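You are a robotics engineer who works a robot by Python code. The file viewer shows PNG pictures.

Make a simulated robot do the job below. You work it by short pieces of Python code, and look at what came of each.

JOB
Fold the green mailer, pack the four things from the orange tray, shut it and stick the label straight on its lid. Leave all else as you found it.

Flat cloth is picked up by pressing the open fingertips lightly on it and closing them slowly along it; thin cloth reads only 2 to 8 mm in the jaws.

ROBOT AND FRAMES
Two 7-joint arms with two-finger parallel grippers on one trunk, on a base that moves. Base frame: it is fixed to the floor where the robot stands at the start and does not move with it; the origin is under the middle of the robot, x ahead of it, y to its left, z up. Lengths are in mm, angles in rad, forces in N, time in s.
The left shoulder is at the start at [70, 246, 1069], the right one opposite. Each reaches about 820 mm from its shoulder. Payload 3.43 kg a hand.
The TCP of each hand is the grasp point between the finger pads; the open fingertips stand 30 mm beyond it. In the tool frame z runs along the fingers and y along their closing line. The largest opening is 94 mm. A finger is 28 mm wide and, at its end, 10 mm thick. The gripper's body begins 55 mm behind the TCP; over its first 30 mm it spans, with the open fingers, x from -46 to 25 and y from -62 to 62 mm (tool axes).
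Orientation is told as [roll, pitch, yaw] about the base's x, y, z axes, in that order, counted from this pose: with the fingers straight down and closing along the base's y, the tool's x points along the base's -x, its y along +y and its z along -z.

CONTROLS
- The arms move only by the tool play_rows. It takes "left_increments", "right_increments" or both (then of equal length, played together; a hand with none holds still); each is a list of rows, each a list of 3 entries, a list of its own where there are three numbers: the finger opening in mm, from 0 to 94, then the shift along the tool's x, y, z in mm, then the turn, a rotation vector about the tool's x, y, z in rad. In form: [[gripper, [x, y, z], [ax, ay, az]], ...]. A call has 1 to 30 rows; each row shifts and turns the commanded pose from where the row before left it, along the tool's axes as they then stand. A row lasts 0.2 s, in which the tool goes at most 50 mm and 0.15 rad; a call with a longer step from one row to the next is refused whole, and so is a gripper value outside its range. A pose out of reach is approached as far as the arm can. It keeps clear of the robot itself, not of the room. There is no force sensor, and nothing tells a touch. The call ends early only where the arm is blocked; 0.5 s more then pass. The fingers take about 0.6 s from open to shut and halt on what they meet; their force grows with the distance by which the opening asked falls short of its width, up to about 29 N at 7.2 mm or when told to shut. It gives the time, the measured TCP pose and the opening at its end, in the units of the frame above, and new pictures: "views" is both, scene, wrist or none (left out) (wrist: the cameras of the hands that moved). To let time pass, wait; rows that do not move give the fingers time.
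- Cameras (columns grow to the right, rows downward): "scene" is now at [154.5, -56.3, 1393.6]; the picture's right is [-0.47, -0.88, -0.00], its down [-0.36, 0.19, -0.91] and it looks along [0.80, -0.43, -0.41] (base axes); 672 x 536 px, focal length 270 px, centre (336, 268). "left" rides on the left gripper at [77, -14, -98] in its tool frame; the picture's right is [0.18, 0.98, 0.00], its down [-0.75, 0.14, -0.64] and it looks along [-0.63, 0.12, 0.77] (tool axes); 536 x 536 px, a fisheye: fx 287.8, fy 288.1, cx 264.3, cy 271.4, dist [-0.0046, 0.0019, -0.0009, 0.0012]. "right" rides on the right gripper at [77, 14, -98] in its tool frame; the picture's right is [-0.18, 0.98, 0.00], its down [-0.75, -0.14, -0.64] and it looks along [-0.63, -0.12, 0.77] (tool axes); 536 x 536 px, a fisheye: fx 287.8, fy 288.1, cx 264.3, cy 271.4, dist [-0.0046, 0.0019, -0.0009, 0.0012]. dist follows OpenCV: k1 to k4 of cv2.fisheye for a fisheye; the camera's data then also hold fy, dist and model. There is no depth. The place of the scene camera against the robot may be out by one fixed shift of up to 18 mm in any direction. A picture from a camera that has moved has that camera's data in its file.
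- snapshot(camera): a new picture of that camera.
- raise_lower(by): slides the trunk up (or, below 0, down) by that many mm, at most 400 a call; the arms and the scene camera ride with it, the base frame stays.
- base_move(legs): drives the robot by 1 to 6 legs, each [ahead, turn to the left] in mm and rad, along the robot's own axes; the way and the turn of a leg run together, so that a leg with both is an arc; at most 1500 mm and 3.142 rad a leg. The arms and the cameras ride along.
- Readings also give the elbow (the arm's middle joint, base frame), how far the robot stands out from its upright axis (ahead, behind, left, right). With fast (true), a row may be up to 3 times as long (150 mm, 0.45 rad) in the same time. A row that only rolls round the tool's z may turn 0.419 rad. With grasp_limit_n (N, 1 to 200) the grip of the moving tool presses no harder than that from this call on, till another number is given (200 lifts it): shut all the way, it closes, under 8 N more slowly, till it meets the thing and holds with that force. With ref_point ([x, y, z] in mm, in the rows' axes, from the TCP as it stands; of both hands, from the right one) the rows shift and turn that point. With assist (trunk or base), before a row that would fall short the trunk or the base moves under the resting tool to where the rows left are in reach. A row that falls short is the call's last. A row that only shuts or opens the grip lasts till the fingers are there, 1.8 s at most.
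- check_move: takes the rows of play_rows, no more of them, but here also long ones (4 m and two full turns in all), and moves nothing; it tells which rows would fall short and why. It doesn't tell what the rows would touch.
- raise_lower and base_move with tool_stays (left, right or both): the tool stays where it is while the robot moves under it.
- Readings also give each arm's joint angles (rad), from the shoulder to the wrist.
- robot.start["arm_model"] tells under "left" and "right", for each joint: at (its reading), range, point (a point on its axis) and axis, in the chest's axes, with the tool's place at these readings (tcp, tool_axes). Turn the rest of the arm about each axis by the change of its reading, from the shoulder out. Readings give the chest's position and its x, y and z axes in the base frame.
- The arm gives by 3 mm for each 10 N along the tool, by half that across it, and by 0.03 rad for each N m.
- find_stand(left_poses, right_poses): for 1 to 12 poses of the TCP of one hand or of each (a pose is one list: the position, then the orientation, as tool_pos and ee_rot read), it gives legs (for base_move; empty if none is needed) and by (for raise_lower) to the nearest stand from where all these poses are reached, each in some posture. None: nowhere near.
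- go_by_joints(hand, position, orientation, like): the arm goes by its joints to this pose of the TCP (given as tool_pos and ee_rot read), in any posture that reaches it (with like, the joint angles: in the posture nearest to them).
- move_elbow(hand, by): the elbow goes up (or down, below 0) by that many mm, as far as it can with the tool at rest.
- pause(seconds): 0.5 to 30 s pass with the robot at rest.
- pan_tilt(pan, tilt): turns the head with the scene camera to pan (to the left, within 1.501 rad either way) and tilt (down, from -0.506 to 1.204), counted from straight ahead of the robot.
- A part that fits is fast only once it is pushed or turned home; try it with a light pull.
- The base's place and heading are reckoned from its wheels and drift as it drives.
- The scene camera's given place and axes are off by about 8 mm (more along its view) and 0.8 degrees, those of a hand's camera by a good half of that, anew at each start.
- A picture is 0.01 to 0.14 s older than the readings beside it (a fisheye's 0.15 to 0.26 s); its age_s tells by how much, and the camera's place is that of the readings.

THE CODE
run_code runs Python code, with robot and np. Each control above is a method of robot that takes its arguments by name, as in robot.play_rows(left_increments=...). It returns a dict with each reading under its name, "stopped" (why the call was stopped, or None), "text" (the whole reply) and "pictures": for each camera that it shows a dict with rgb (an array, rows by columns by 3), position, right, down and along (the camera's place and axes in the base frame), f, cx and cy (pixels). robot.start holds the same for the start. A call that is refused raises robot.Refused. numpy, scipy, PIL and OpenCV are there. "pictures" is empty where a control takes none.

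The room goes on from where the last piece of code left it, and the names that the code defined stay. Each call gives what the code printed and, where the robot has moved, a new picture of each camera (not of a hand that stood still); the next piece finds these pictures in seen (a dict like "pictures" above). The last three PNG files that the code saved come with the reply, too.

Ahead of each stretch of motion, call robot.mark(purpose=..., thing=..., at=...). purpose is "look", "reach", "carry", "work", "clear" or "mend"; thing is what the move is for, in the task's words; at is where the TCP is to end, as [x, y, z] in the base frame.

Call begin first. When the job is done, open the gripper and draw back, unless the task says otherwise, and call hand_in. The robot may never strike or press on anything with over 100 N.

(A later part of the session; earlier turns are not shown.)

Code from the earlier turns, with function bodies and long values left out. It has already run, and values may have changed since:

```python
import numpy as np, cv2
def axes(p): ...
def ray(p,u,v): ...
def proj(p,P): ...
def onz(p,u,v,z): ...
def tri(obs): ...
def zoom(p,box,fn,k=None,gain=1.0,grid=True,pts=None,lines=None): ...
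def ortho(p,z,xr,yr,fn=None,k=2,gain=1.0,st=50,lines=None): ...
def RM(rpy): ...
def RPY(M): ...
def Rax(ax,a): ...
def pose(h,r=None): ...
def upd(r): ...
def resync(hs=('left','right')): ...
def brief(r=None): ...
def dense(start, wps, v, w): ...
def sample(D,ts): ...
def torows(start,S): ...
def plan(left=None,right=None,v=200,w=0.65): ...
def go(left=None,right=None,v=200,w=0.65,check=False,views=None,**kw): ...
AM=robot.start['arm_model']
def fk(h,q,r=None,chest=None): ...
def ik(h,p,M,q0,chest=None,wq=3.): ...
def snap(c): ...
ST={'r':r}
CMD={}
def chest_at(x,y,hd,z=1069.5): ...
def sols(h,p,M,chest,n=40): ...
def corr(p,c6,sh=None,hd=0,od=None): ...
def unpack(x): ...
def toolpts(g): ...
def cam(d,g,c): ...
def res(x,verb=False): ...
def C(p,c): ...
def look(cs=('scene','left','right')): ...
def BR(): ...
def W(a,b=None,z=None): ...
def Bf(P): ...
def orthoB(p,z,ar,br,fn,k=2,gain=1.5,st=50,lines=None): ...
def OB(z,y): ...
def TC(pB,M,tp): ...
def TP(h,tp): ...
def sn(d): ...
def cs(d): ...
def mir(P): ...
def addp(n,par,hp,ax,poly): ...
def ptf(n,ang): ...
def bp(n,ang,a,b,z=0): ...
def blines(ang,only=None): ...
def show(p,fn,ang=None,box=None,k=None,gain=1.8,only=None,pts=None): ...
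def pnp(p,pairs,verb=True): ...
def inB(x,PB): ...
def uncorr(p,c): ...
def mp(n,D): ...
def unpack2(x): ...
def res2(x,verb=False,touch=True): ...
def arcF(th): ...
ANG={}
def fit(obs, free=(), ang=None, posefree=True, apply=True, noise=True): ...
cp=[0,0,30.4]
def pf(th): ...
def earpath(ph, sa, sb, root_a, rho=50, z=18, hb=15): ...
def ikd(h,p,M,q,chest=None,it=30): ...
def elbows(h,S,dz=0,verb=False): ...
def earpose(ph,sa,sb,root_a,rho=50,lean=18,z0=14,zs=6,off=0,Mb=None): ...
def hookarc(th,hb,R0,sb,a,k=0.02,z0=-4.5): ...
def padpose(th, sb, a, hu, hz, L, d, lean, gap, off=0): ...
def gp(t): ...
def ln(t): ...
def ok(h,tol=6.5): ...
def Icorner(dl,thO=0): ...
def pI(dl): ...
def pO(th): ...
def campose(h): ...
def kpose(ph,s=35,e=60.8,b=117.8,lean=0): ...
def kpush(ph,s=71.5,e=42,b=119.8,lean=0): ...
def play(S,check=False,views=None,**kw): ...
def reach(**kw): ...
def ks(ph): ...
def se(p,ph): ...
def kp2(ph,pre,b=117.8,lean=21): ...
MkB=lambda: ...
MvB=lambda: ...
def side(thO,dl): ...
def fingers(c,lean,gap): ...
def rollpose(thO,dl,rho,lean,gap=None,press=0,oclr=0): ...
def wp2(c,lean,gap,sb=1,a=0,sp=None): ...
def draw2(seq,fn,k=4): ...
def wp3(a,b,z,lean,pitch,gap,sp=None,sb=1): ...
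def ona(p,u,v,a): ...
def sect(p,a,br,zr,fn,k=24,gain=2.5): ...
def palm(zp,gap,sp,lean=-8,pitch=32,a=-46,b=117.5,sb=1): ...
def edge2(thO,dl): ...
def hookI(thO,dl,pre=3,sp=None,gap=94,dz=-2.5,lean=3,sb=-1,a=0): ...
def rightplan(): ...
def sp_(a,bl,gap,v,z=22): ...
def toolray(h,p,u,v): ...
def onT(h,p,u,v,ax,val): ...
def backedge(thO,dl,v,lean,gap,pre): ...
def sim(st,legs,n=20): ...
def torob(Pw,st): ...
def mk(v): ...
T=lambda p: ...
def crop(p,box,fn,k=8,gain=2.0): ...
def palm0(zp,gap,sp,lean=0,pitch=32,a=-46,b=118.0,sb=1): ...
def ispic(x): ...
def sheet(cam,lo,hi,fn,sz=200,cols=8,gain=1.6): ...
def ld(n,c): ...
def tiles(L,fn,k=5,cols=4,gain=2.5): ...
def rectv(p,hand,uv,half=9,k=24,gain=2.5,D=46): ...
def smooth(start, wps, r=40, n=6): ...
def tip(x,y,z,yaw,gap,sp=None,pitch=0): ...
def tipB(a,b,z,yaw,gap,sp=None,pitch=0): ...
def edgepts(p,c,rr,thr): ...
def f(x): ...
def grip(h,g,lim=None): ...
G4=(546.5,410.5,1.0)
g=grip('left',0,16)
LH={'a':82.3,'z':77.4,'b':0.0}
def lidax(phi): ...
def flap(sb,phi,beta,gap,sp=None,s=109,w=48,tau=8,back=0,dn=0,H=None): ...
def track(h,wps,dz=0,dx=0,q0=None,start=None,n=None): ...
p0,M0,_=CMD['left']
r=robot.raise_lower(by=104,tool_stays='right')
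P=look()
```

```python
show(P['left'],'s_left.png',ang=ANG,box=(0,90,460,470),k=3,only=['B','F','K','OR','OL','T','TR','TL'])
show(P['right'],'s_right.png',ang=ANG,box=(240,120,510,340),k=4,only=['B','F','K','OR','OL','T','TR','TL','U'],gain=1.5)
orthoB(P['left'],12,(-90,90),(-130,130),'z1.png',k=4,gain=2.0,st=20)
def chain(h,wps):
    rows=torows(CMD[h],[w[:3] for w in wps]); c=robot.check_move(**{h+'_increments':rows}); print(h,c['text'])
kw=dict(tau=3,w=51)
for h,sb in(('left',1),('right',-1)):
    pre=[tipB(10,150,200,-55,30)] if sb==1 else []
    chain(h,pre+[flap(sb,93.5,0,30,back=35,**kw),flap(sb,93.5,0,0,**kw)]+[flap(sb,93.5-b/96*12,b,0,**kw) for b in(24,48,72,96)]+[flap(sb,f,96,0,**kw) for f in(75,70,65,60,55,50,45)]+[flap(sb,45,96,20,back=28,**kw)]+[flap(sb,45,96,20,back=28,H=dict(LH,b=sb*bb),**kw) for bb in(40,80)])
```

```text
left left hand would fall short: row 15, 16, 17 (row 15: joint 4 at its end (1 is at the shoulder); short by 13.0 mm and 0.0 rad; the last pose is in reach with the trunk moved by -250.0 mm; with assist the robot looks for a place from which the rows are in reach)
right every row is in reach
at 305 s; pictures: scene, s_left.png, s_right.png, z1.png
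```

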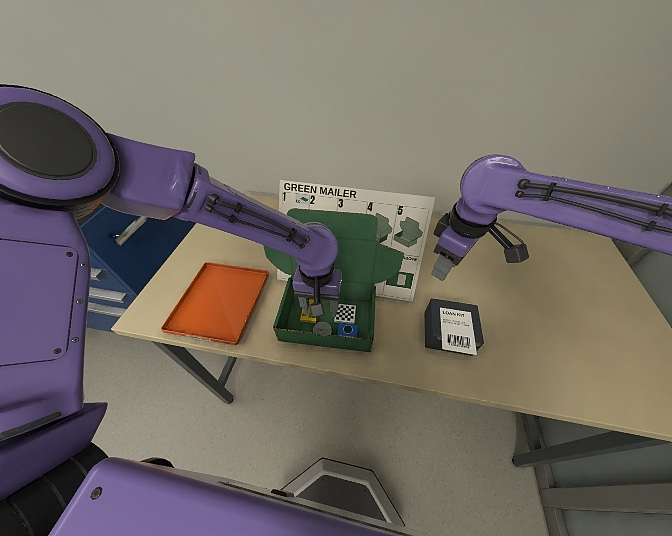

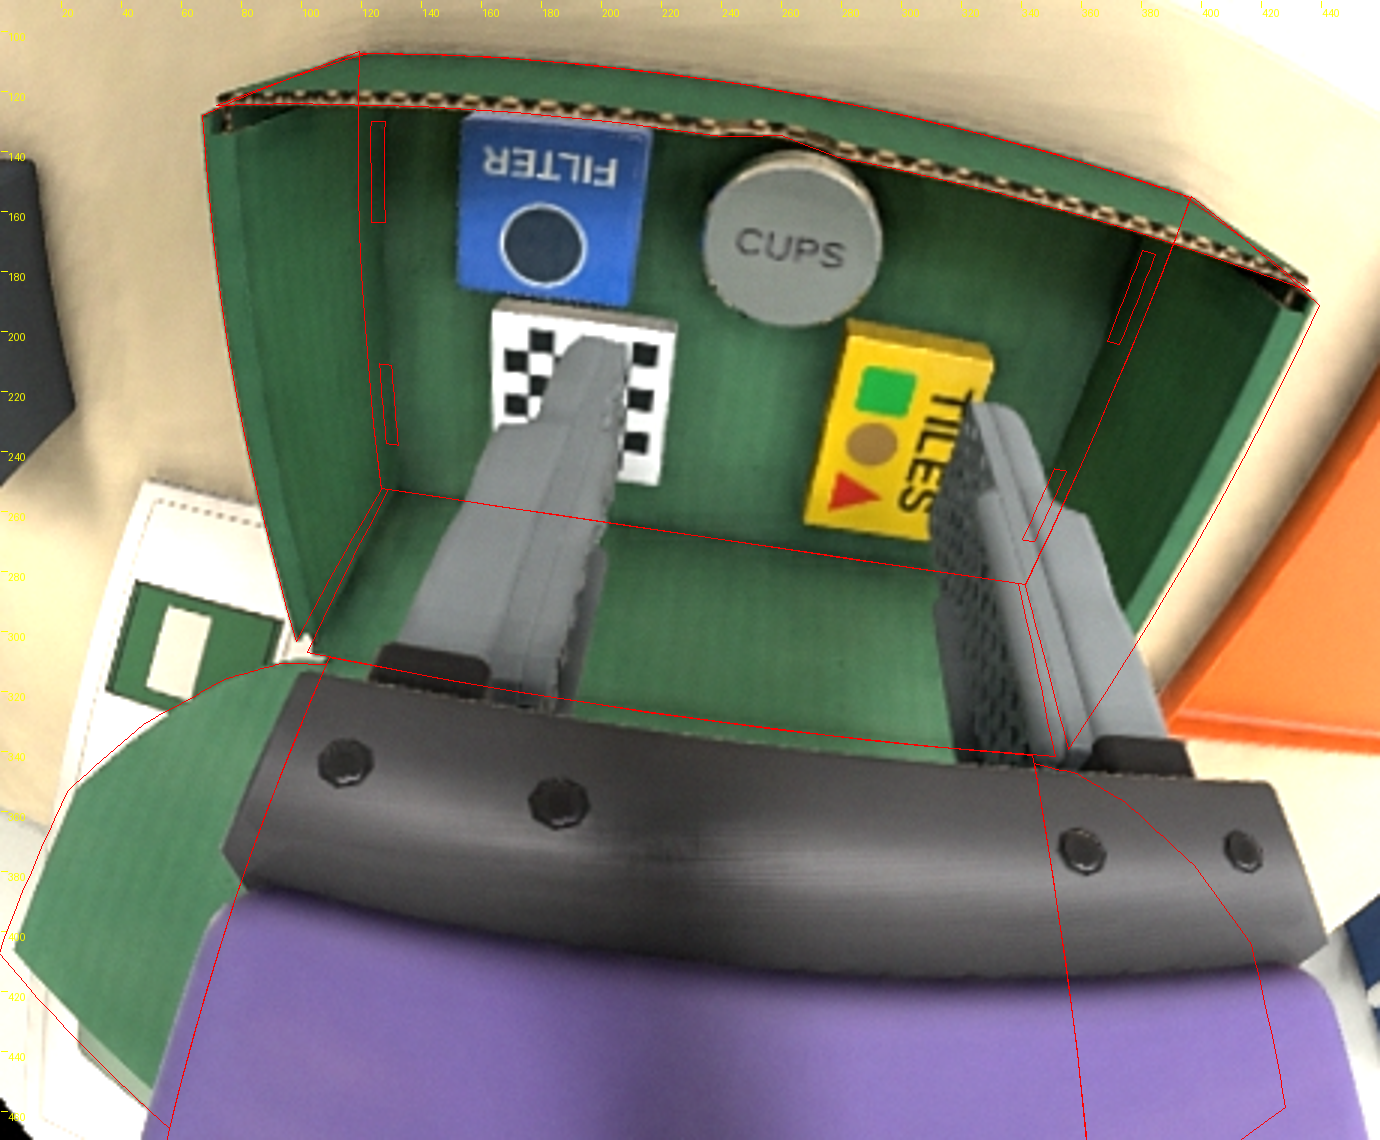

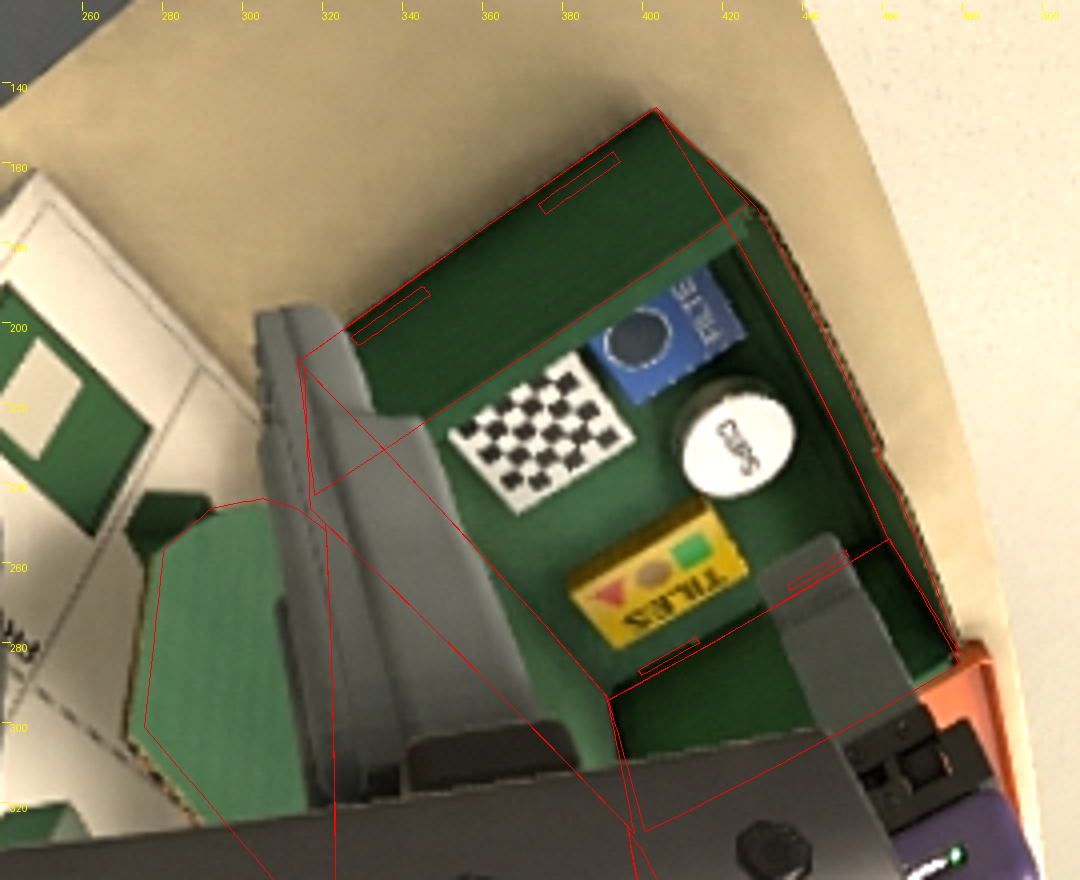

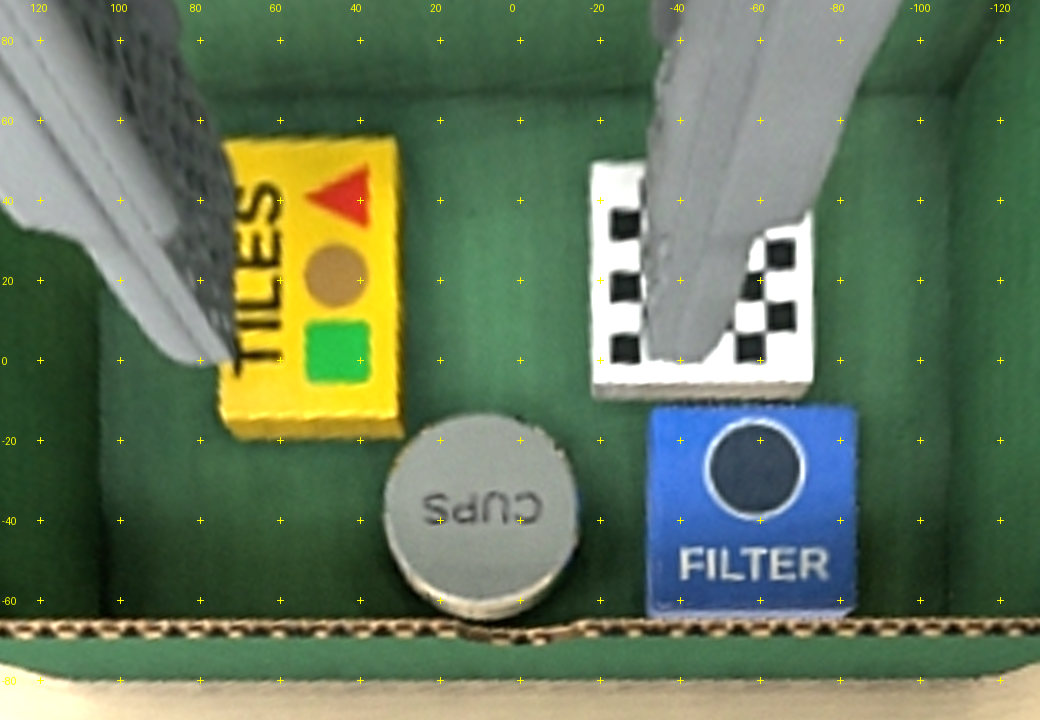

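```python
b0=np.array(ST['r']['robot x, y, heading']); e0={h:(pose(h)[0]-CMD[h][0]) for h in CMD}
robot.mark(purpose="reach",thing="lid flaps of the green mailer",at=[700,275,1110])
r=robot.base_move(legs=[[-8,0.115]]); upd(r)
b1=np.array(r['robot x, y, heading']); Rz=Rax([0,0,1],b1[2]-b0[2])
for h in CMD:
    CMD[h][0]=Rz@(CMD[h][0]-[b0[0],b0[1],0])+[b1[0],b1[1],0]; CMD[h][1]=Rz@CMD[h][1]
brief()
P=look()
show(P['left'],'s_left.png',ang=ANG,box=(0,60,460,470),k=3,only=['B','F','K','OR','OL','T','TR','TL'])
show(P['right'],'s_right.png',ang=ANG,box=(150,60,510,340),k=4,only=['B','F','K','OR','OL','T','TR','TL','U'],gain=1.5)
```

```text
t 306.4 stopped None base [95.7, 38.7, 0.043] chest z 1253.4
  left [ 559.   182.6 1000.4] [-0.001, 0.001, 0.117] gap 58.0 err [-0.4 -2.8  0.7] [-0.  0. -0.] elb [384.7, 358.5, 1418.6] q [2.274, 0.267, 0.552, 1.861, -0.654, -0.902, 1.237]
  right [ 644.   -69.7 1124.4] [-0.08, -0.058, 1.08] gap 35.6 err [-2.1 -1.8 -0.8] [ 0.    0.01 -0.  ] elb [410.8, -329.3, 1372.0] q [2.096, 0.56, 1.066, 1.63, -0.759, -1.536, 0.342]
at 306 s; pictures: scene, right, left, s_left.png, s_right.png
```

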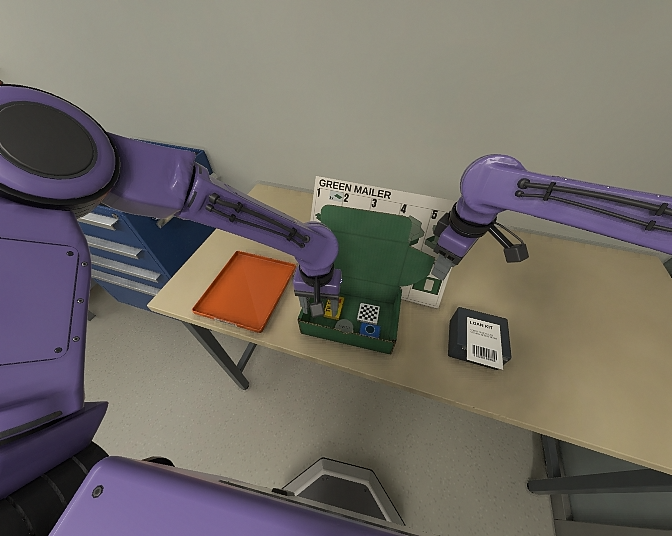

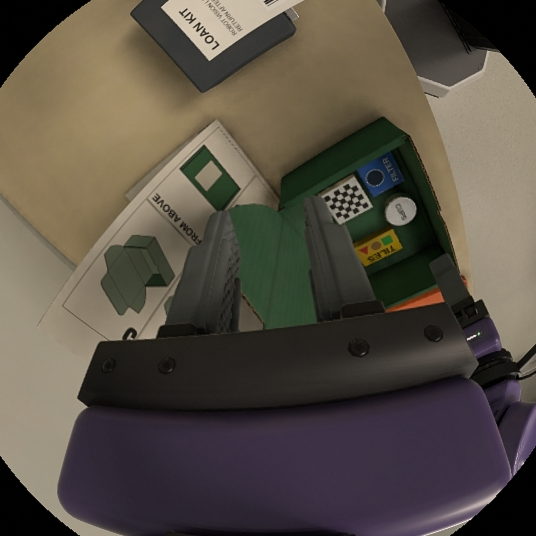

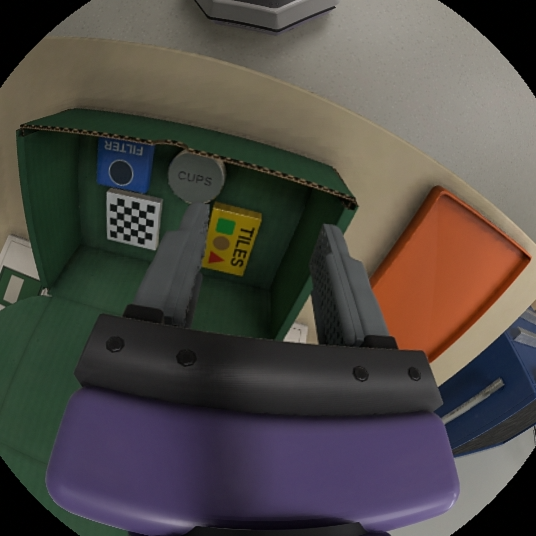

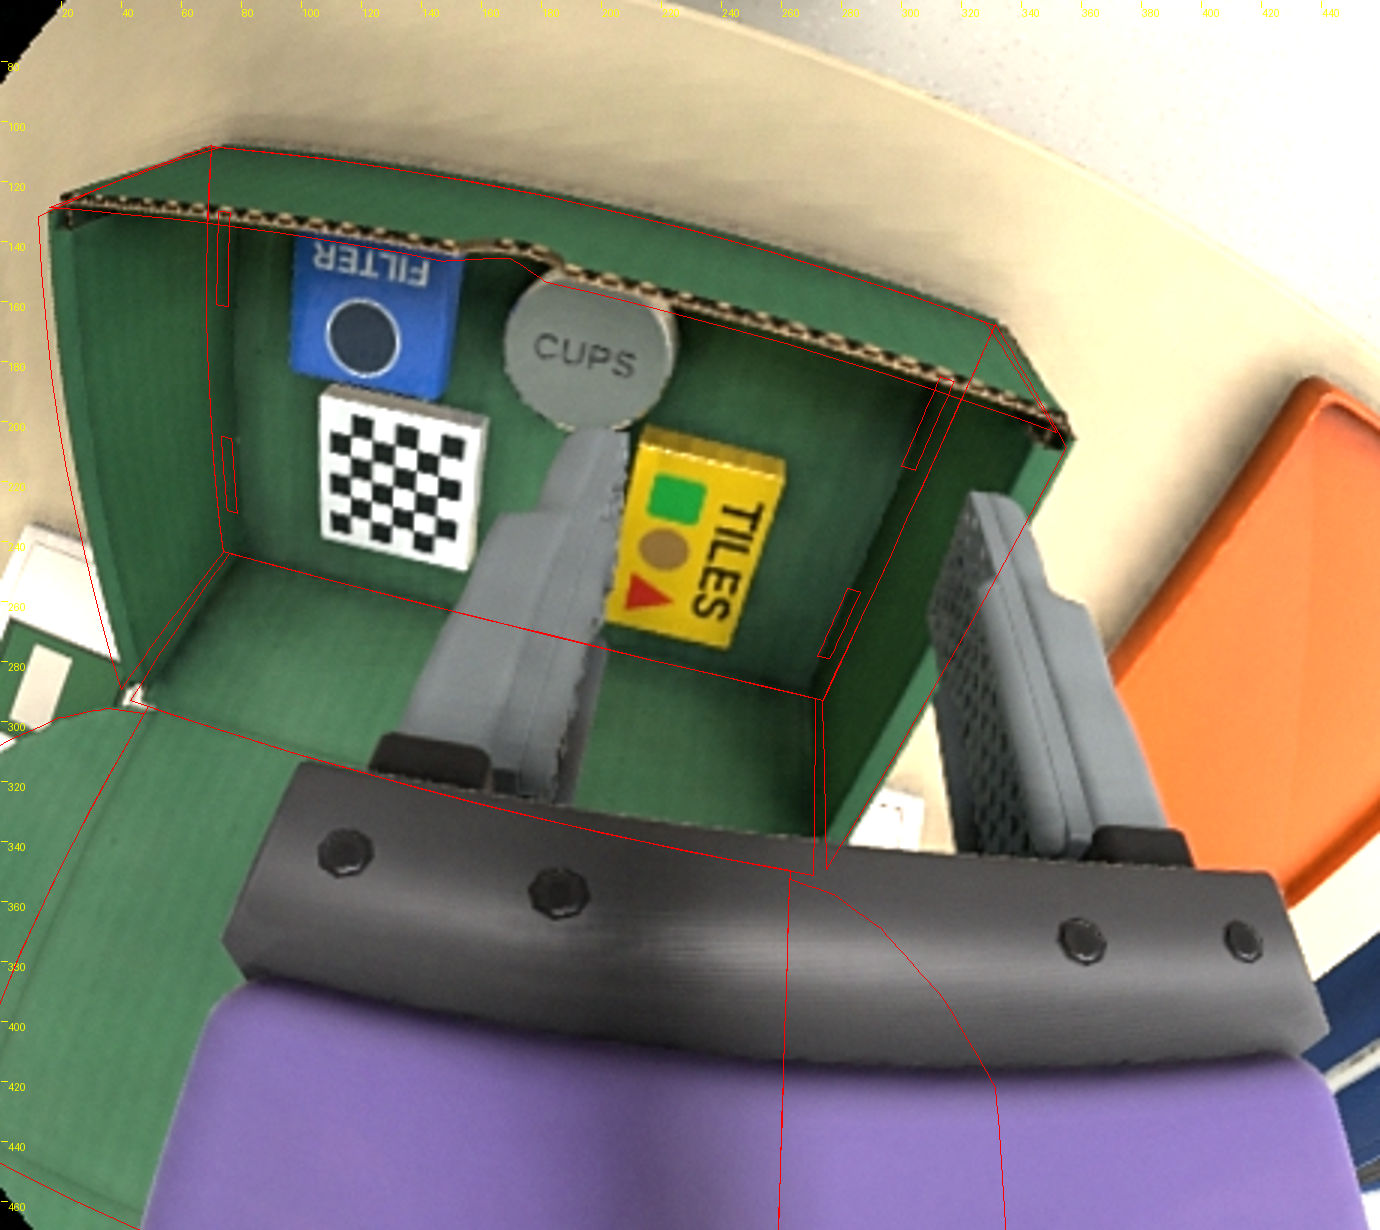

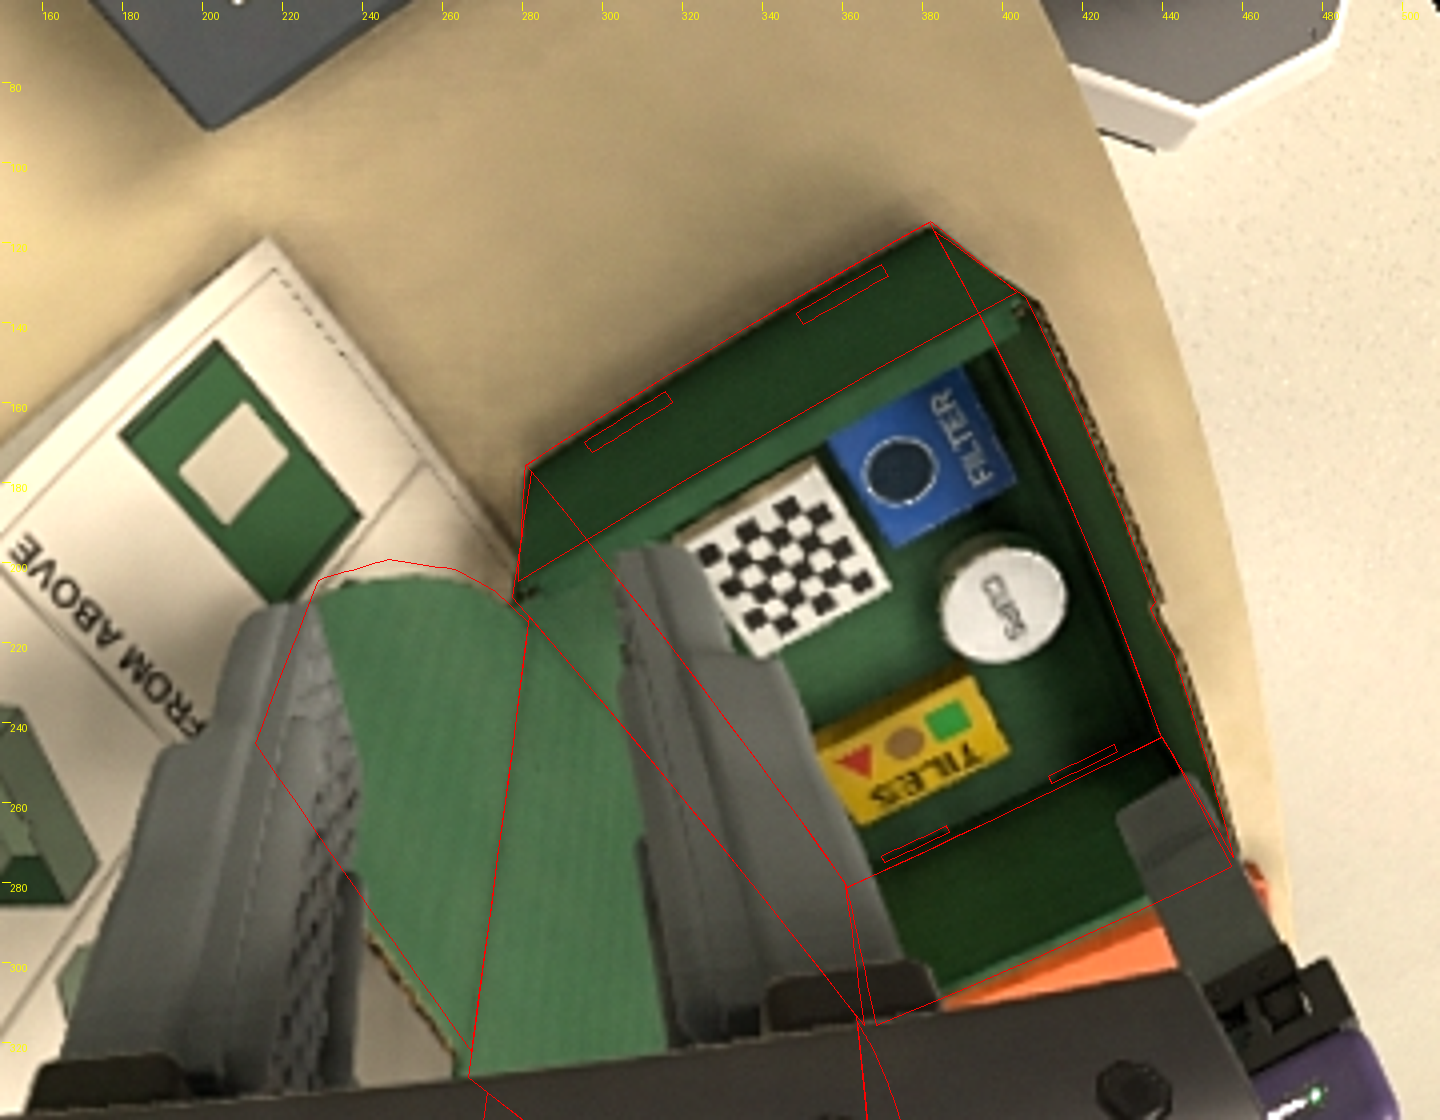

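```python
for h in CMD: CMD[h][0]=CMD[h][0]+[-0.5,-2,0]
fit([(P['left'],[('OL',-78.5,199.7,355.8,206.3),('OR',-78.5,-199.7,17.8,129.8),('B',78,-114,79,244.5),('K',156,-111,50,293.5)]),
     (P['right'],[('OR',-78.5,-199.7,405,134),('B',-78,-122,382.5,116.3),('B',78,-122,281.3,176.3)])],apply=True)
ANG['T']=-1.5
kw=dict(tau=3,w=51)
for h,sb in(('left',1),('right',-1)):
    pre=[tipB(10,150,200,-55,30)] if sb==1 else []
    chain(h,pre+[flap(sb,95,0,30,back=35,**kw),flap(sb,95,0,0,**kw)]+[flap(sb,95-b/96*12,b,0,**kw) for b in(24,48,72,96)]+[flap(sb,f,96,0,**kw) for f in(75,70,65,60,55,50,45,42)]+[flap(sb,42,96,20,back=28,**kw)]+[flap(sb,42,96,20,back=28,H=dict(LH,b=sb*bb),**kw) for bb in(40,80)])
pl=smooth(CMD['left'],[tipB(5,148,205,-55,36),flap(1,95,0,30,back=44,**kw),flap(1,95,0,30,80,**kw)],r=[60,14])
pr=smooth(CMD['right'],[flap(-1,95,0,30,back=44,**kw),flap(-1,95,0,30,80,**kw)],r=14)
if reach(left=pl,right=pr):
    S=plan(left=pl,right=pr)
    for (p,M,_),(q,N,_) in zip(S['left'],S['right']): print(Bf(p+M@cp).round(0),Bf(q+N@cp).round(0))
```

```text
rms 0.8 shift B [-0.26  1.23  0.  ] yaw deg -0.15 {} cam [-0.31 -0.1  -2.2   0.31  0.11  0.27]
left every row is in reach
right every row is in reach
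check 17 rows: every row is in reach
[-54.  71. 112.] [  36. -185.  232.]
[-47.  81. 124.] [  42. -182.  232.]
[-40.  90. 135.] [  49. -180.  232.]
[-32. 100. 147.] [  55. -178.  231.]
[-25. 109. 158.] [  62. -176.  231.]
[-17. 118. 169.] [  68. -173.  231.]
[ -9. 127. 180.] [  75. -171.  230.]
[  1. 135. 190.] [  81. -169.  230.]
[ 12. 142. 199.] [  88. -167.  230.]
[ 26. 149. 207.] [  93. -165.  227.]
[ 41. 153. 214.] [  95. -163.  221.]
[ 59. 157. 219.] [  96. -163.  215.]
[ 78. 160. 224.] [  95. -163.  208.]
[ 94. 163. 224.] [  94. -162.  202.]
[ 95. 163. 209.] [  94. -162.  196.]
[ 94. 162. 194.] [  93. -162.  189.]
[ 93. 161. 186.] [  93. -161.  186.]
at 306 s; pictures: scene
```

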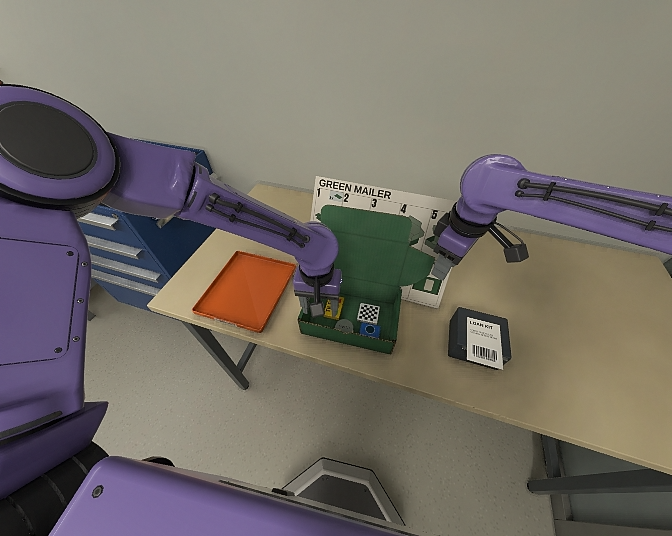

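```python
robot.mark(purpose="reach",thing="lid flaps of the green mailer",at=[float(x) for x in pl[-1][0]])
go(left=pl,right=pr)
P=look()
show(P['left'],'s_left.png',ang=ANG,box=(130,60,400,350),k=4,only=['K','OL','T','TL','U'],gain=1.5)
show(P['right'],'s_right.png',ang=ANG,box=(130,60,400,350),k=4,only=['K','OR','T','TR','U'],gain=1.5)
```

```text
t 310.4 stopped None base [95.7, 38.7, 0.043] chest z 1253.1
  left [ 711.5  276.9 1080.6] [-0.091, -0.049, -1.571] gap 30.5 err [-1.5 -2.3  1.8] [ 0.  0. -0.] elb [417.7, 393.5, 1328.7] q [1.899, 0.415, 0.965, 1.014, -0.457, -1.707, -0.66]
  right [ 711.6  -46.6 1077.1] [0.089, -0.057, 1.561] gap 30.9 err [-0.5  0.2 -1.7] [ 0.01  0.   -0.  ] elb [458.3, -254.1, 1308.2] q [1.796, 0.311, 1.197, 1.047, -0.588, -1.752, -0.323]
at 310 s; pictures: scene, right, left, s_left.png, s_right.png
```

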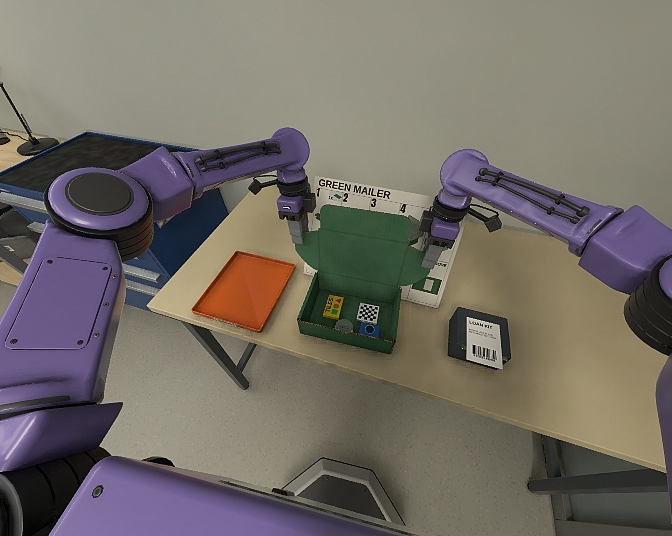

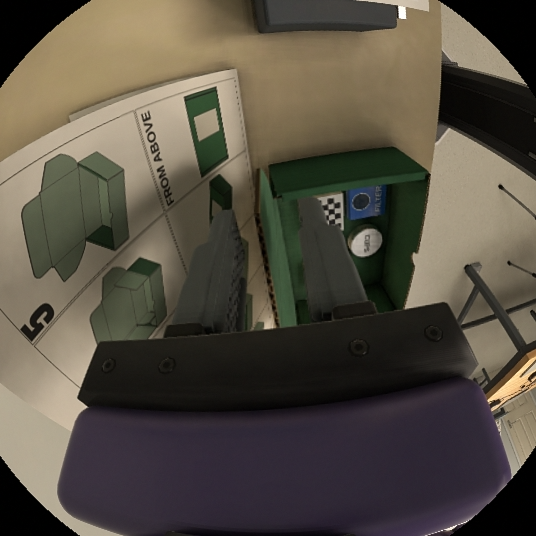

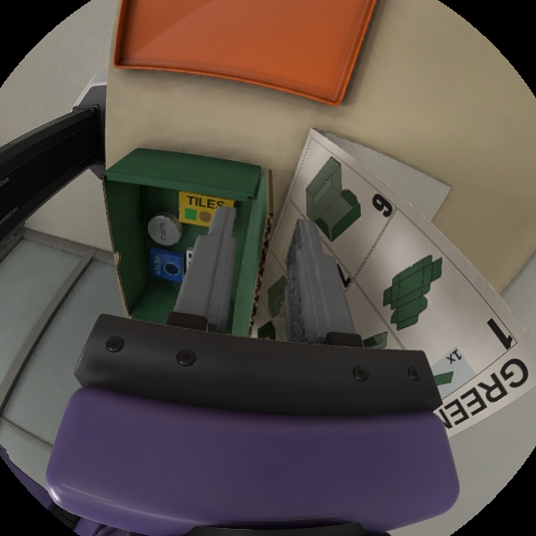

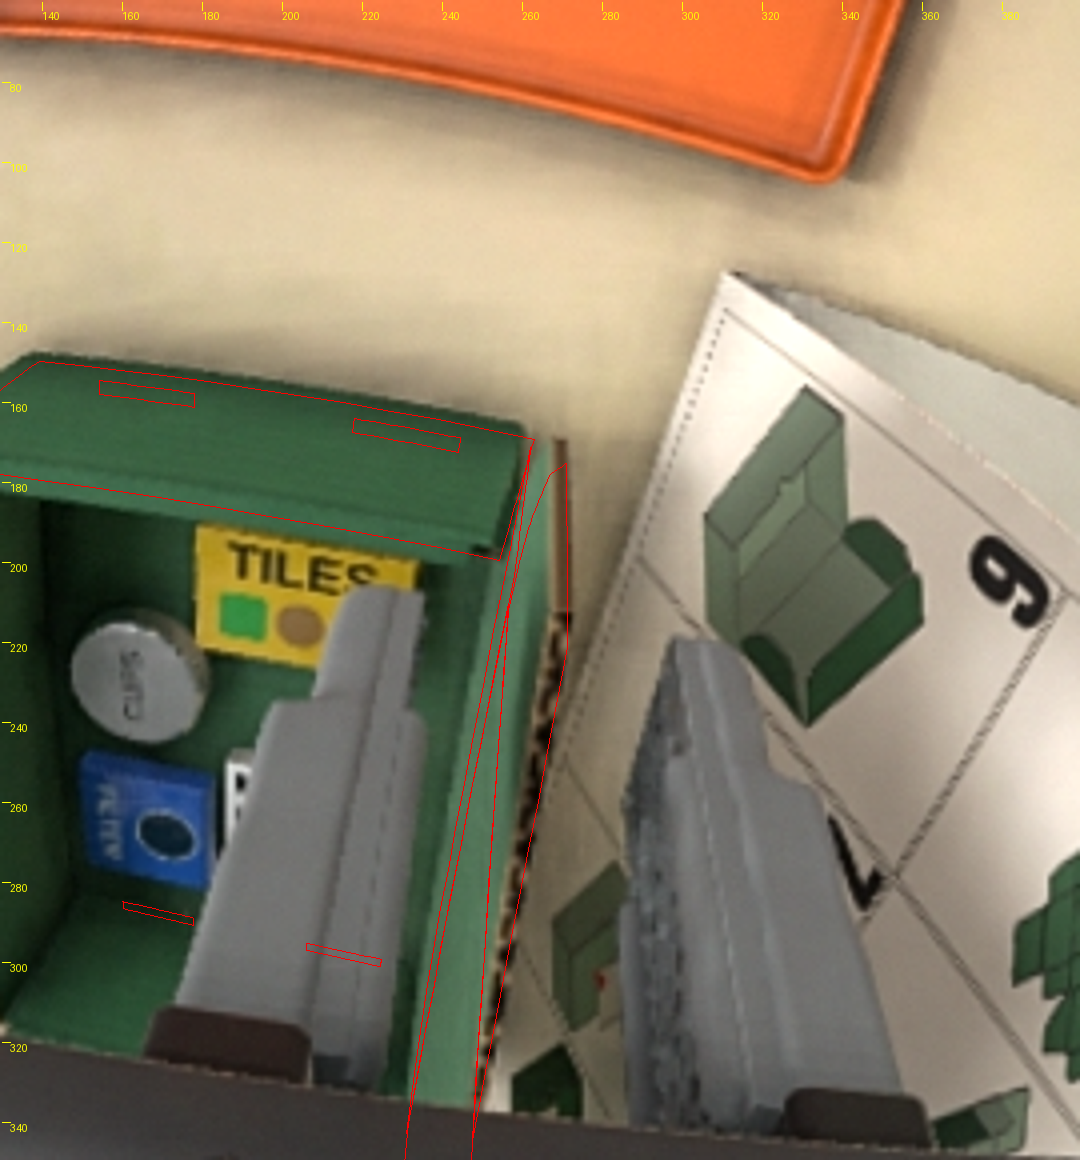

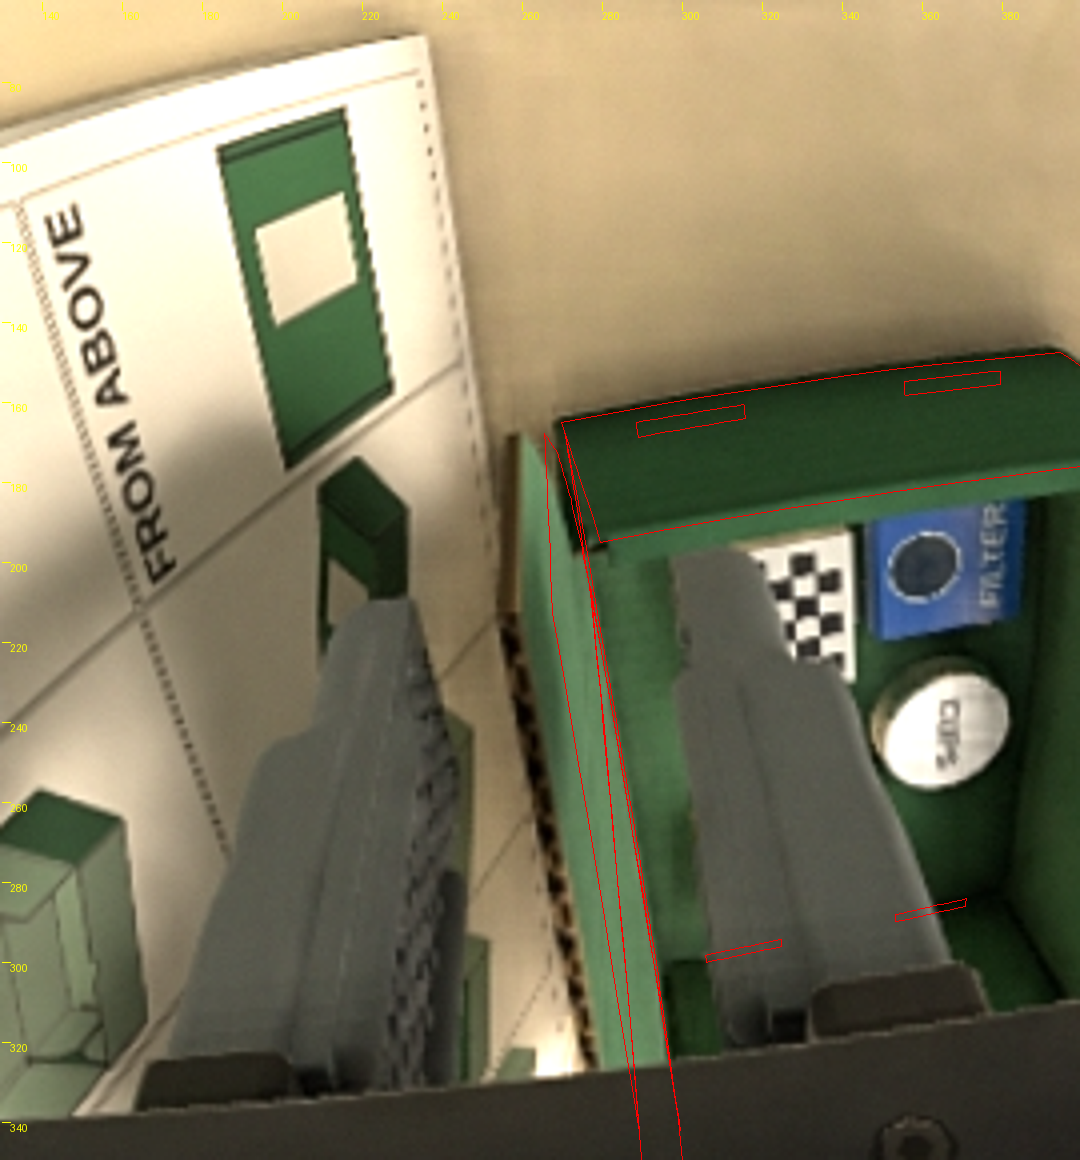

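```python
P_fl=P
d,n=lidax(95); dW=BR()@d
for h,sb,c1,c0 in(('left',1,(267.7,212.5),(268.3,169)),('right',-1,(259.7,212.5),(260,167.5))):
    p=P[h]; o=np.array(p['position']); r1=ray(p,*c1); r0=ray(p,*c0)
    t=np.linalg.lstsq(np.c_[r1,-r0],dW*53.7,rcond=None)[0]; X=o+t[0]*r1
    print(h,'corner B',Bf(X).round(1),'model',bp('T'+h[0].upper(),ANG,278*.9945,sb*178.5*.9945,0).round(1),'tips',TP(h,cp).round(1),'in tool',((X-pose(h)[0])@pose(h)[1]).round(1))
    for zz in (196,198,200): print('   on z',zz,Bf(onz(p,*c1,862.7+zz)).round(1))
print('tri',Bf(tri([(P['left'],267.7,212.5),(P['scene'],*proj(P['scene'],W(bp('TL',ANG,276.5,177.5,0))))])[0]))
show(P['scene'],'s_scene.png',ang=ANG,box=(280,185,460,365),k=6,gain=1.6,only=['B','F','K','OR','OL','T','U','TL','TR'])
```

```text
left corner B [ 90.1 180.6 196.3] model [ 92.7 177.5 198.3] tips [ 91.5 159.2 187.7] in tool [20.9 -2.2 20.9]
   on z 196 [ 90.1 180.4 196. ]
   on z 198 [ 90.1 181.6 198. ]
   on z 200 [ 90.  182.8 200. ]
right corner B [  96.2 -178.6  198.2] model [  92.7 -177.5  198.3] tips [  92.6 -161.   184.2] in tool [16.7 -2.4 15.1]
   on z 196 [  96.3 -177.2  196. ]
   on z 198 [  96.2 -178.4  198. ]
   on z 200 [  96.2 -179.6  200. ]
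tri [ 91.65 179.14 196.98]
at 310 s; pictures: s_scene.png
```

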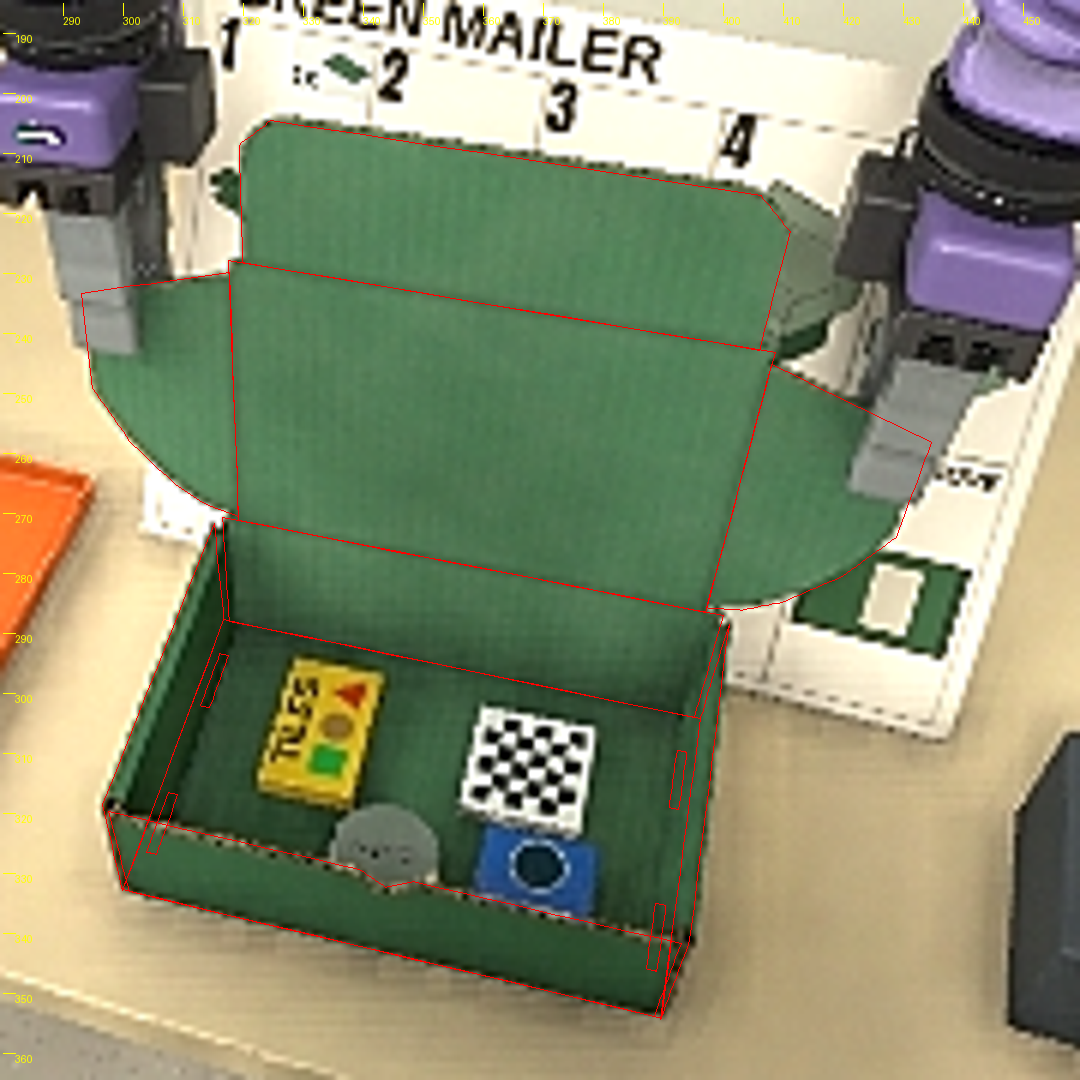

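```python
def toolbox(h,xr,yr,zr):
    p,M=pose(h); c=[p+M@np.array([x,y,z]) for x in xr for y in yr for z in zr]
    return [[c[i],c[j]] for i,j in((0,1),(2,3),(4,5),(6,7),(0,2),(1,3),(4,6),(5,7),(0,4),(1,5),(2,6),(3,7))]
zoom(P['scene'],(270,160,340,250),'z1.png',k=12,gain=1.8,lines=toolbox('left',(-46,-25),(-20,20),(-125,-85))+toolbox('left',(-23.5,23.5),(-55,55),(-70,-55)))
zoom(P['scene'],(400,180,475,275),'z2.png',k=12,gain=1.8,lines=toolbox('right',(-46,-25),(-20,20),(-125,-85))+toolbox('right',(-23.5,23.5),(-55,55),(-70,-55)))
print(Bf(P['scene']['position']))
```

```text
[-380.77  -60.55  670.12]
at 310 s; pictures: z1.png, z2.png
```

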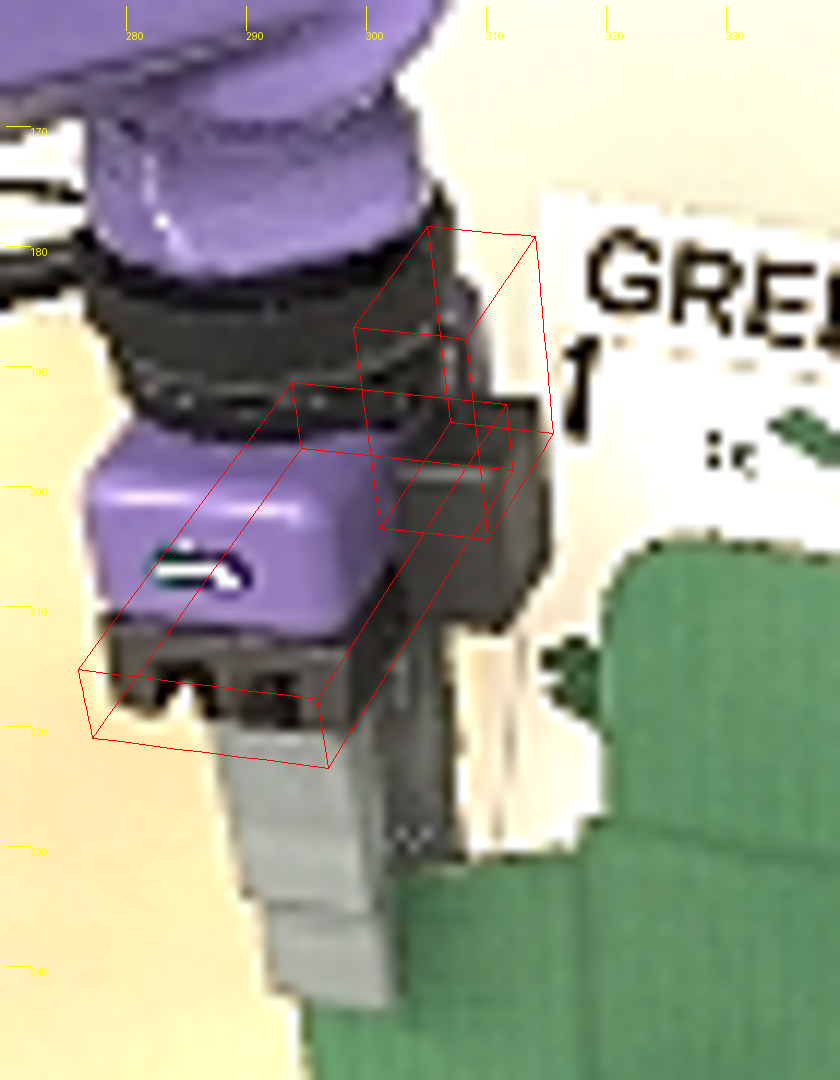

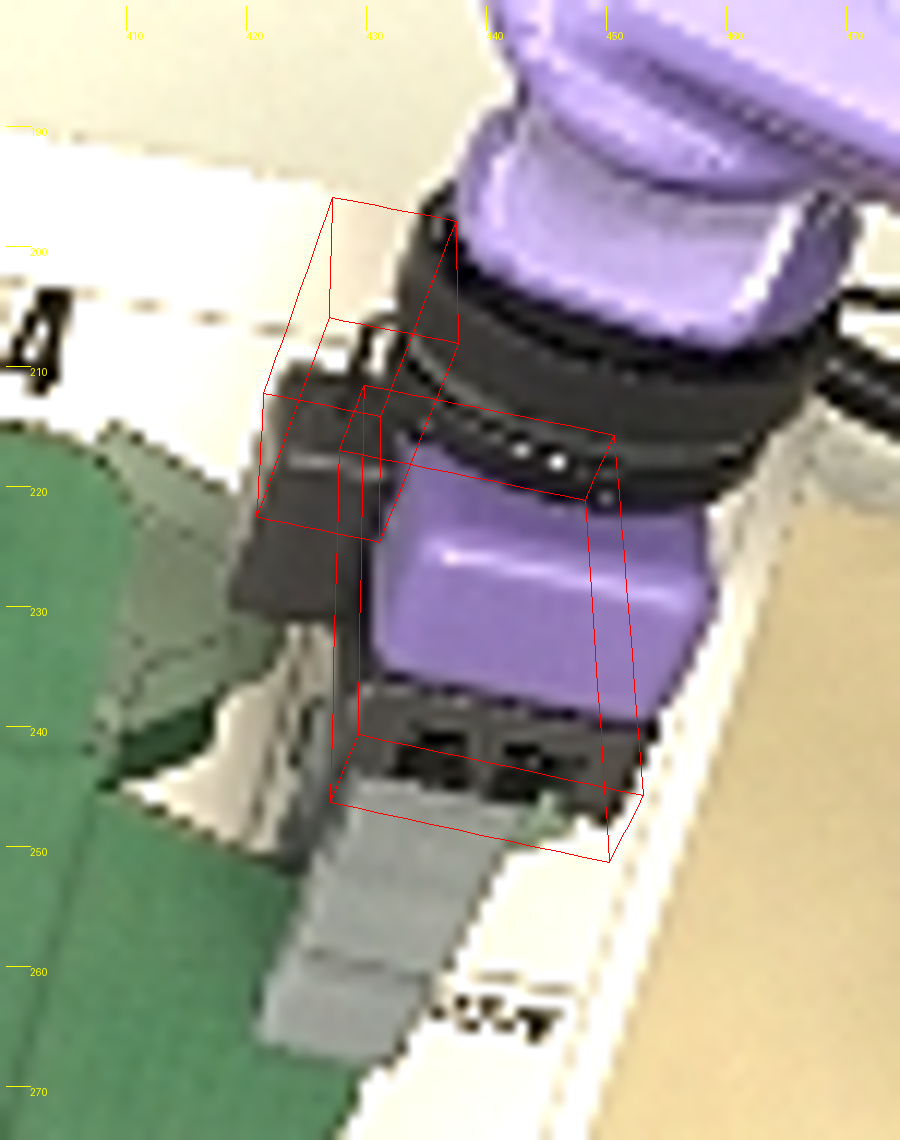

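```python
CMD['left'][0]=CMD['left'][0]+[0.5,-3.5,2.5]; CMD['right'][0]=CMD['right'][0]+[-2.5,-1,-2.0]
robot.mark(purpose="reach",thing="lid flaps of the green mailer",at=[float(x) for x in flap(1,95,0,0,**kw)[0]])
play({'left':[flap(1,95,0,16,**kw),flap(1,95,0,0,**kw),flap(1,95,0,0,**kw)],'right':[flap(-1,95,0,16,**kw),flap(-1,95,0,0,**kw),flap(-1,95,0,0,**kw)]},grasp_limit_n=200)
P=look()
show(P['left'],'s_left.png',ang=ANG,box=(130,60,400,350),k=3,only=['K','OL','T','TL','U'],gain=1.5)
show(P['right'],'s_right.png',ang=ANG,box=(130,60,400,350),k=3,only=['K','OR','T','TR','U'],gain=1.5)
print(TP('left',cp),TP('right',cp))
```

```text
t 311.4 stopped None base [95.7, 38.7, 0.043] chest z 1253.1
  left [ 712.5  281.1 1077.7] [-0.089, -0.054, -1.568] gap 2.1 err [-0.5  1.9 -1.1] [-0.  0.  0.] elb [418.2, 392.7, 1324.9] q [1.895, 0.421, 0.965, 1.012, -0.459, -1.702, -0.668]
  right [ 713.7  -44.7 1079. ] [0.089, -0.053, 1.561] gap 1.4 err [1.6 2.1 0.2] [ 0.  0. -0.] elb [459.4, -248.8, 1305.9] q [1.794, 0.291, 1.196, 1.019, -0.581, -1.761, -0.326]
[ 92.52 163.27 184.76] [  94.68 -159.25  186.06]
at 311 s; pictures: scene, right, left, s_left.png, s_right.png
```

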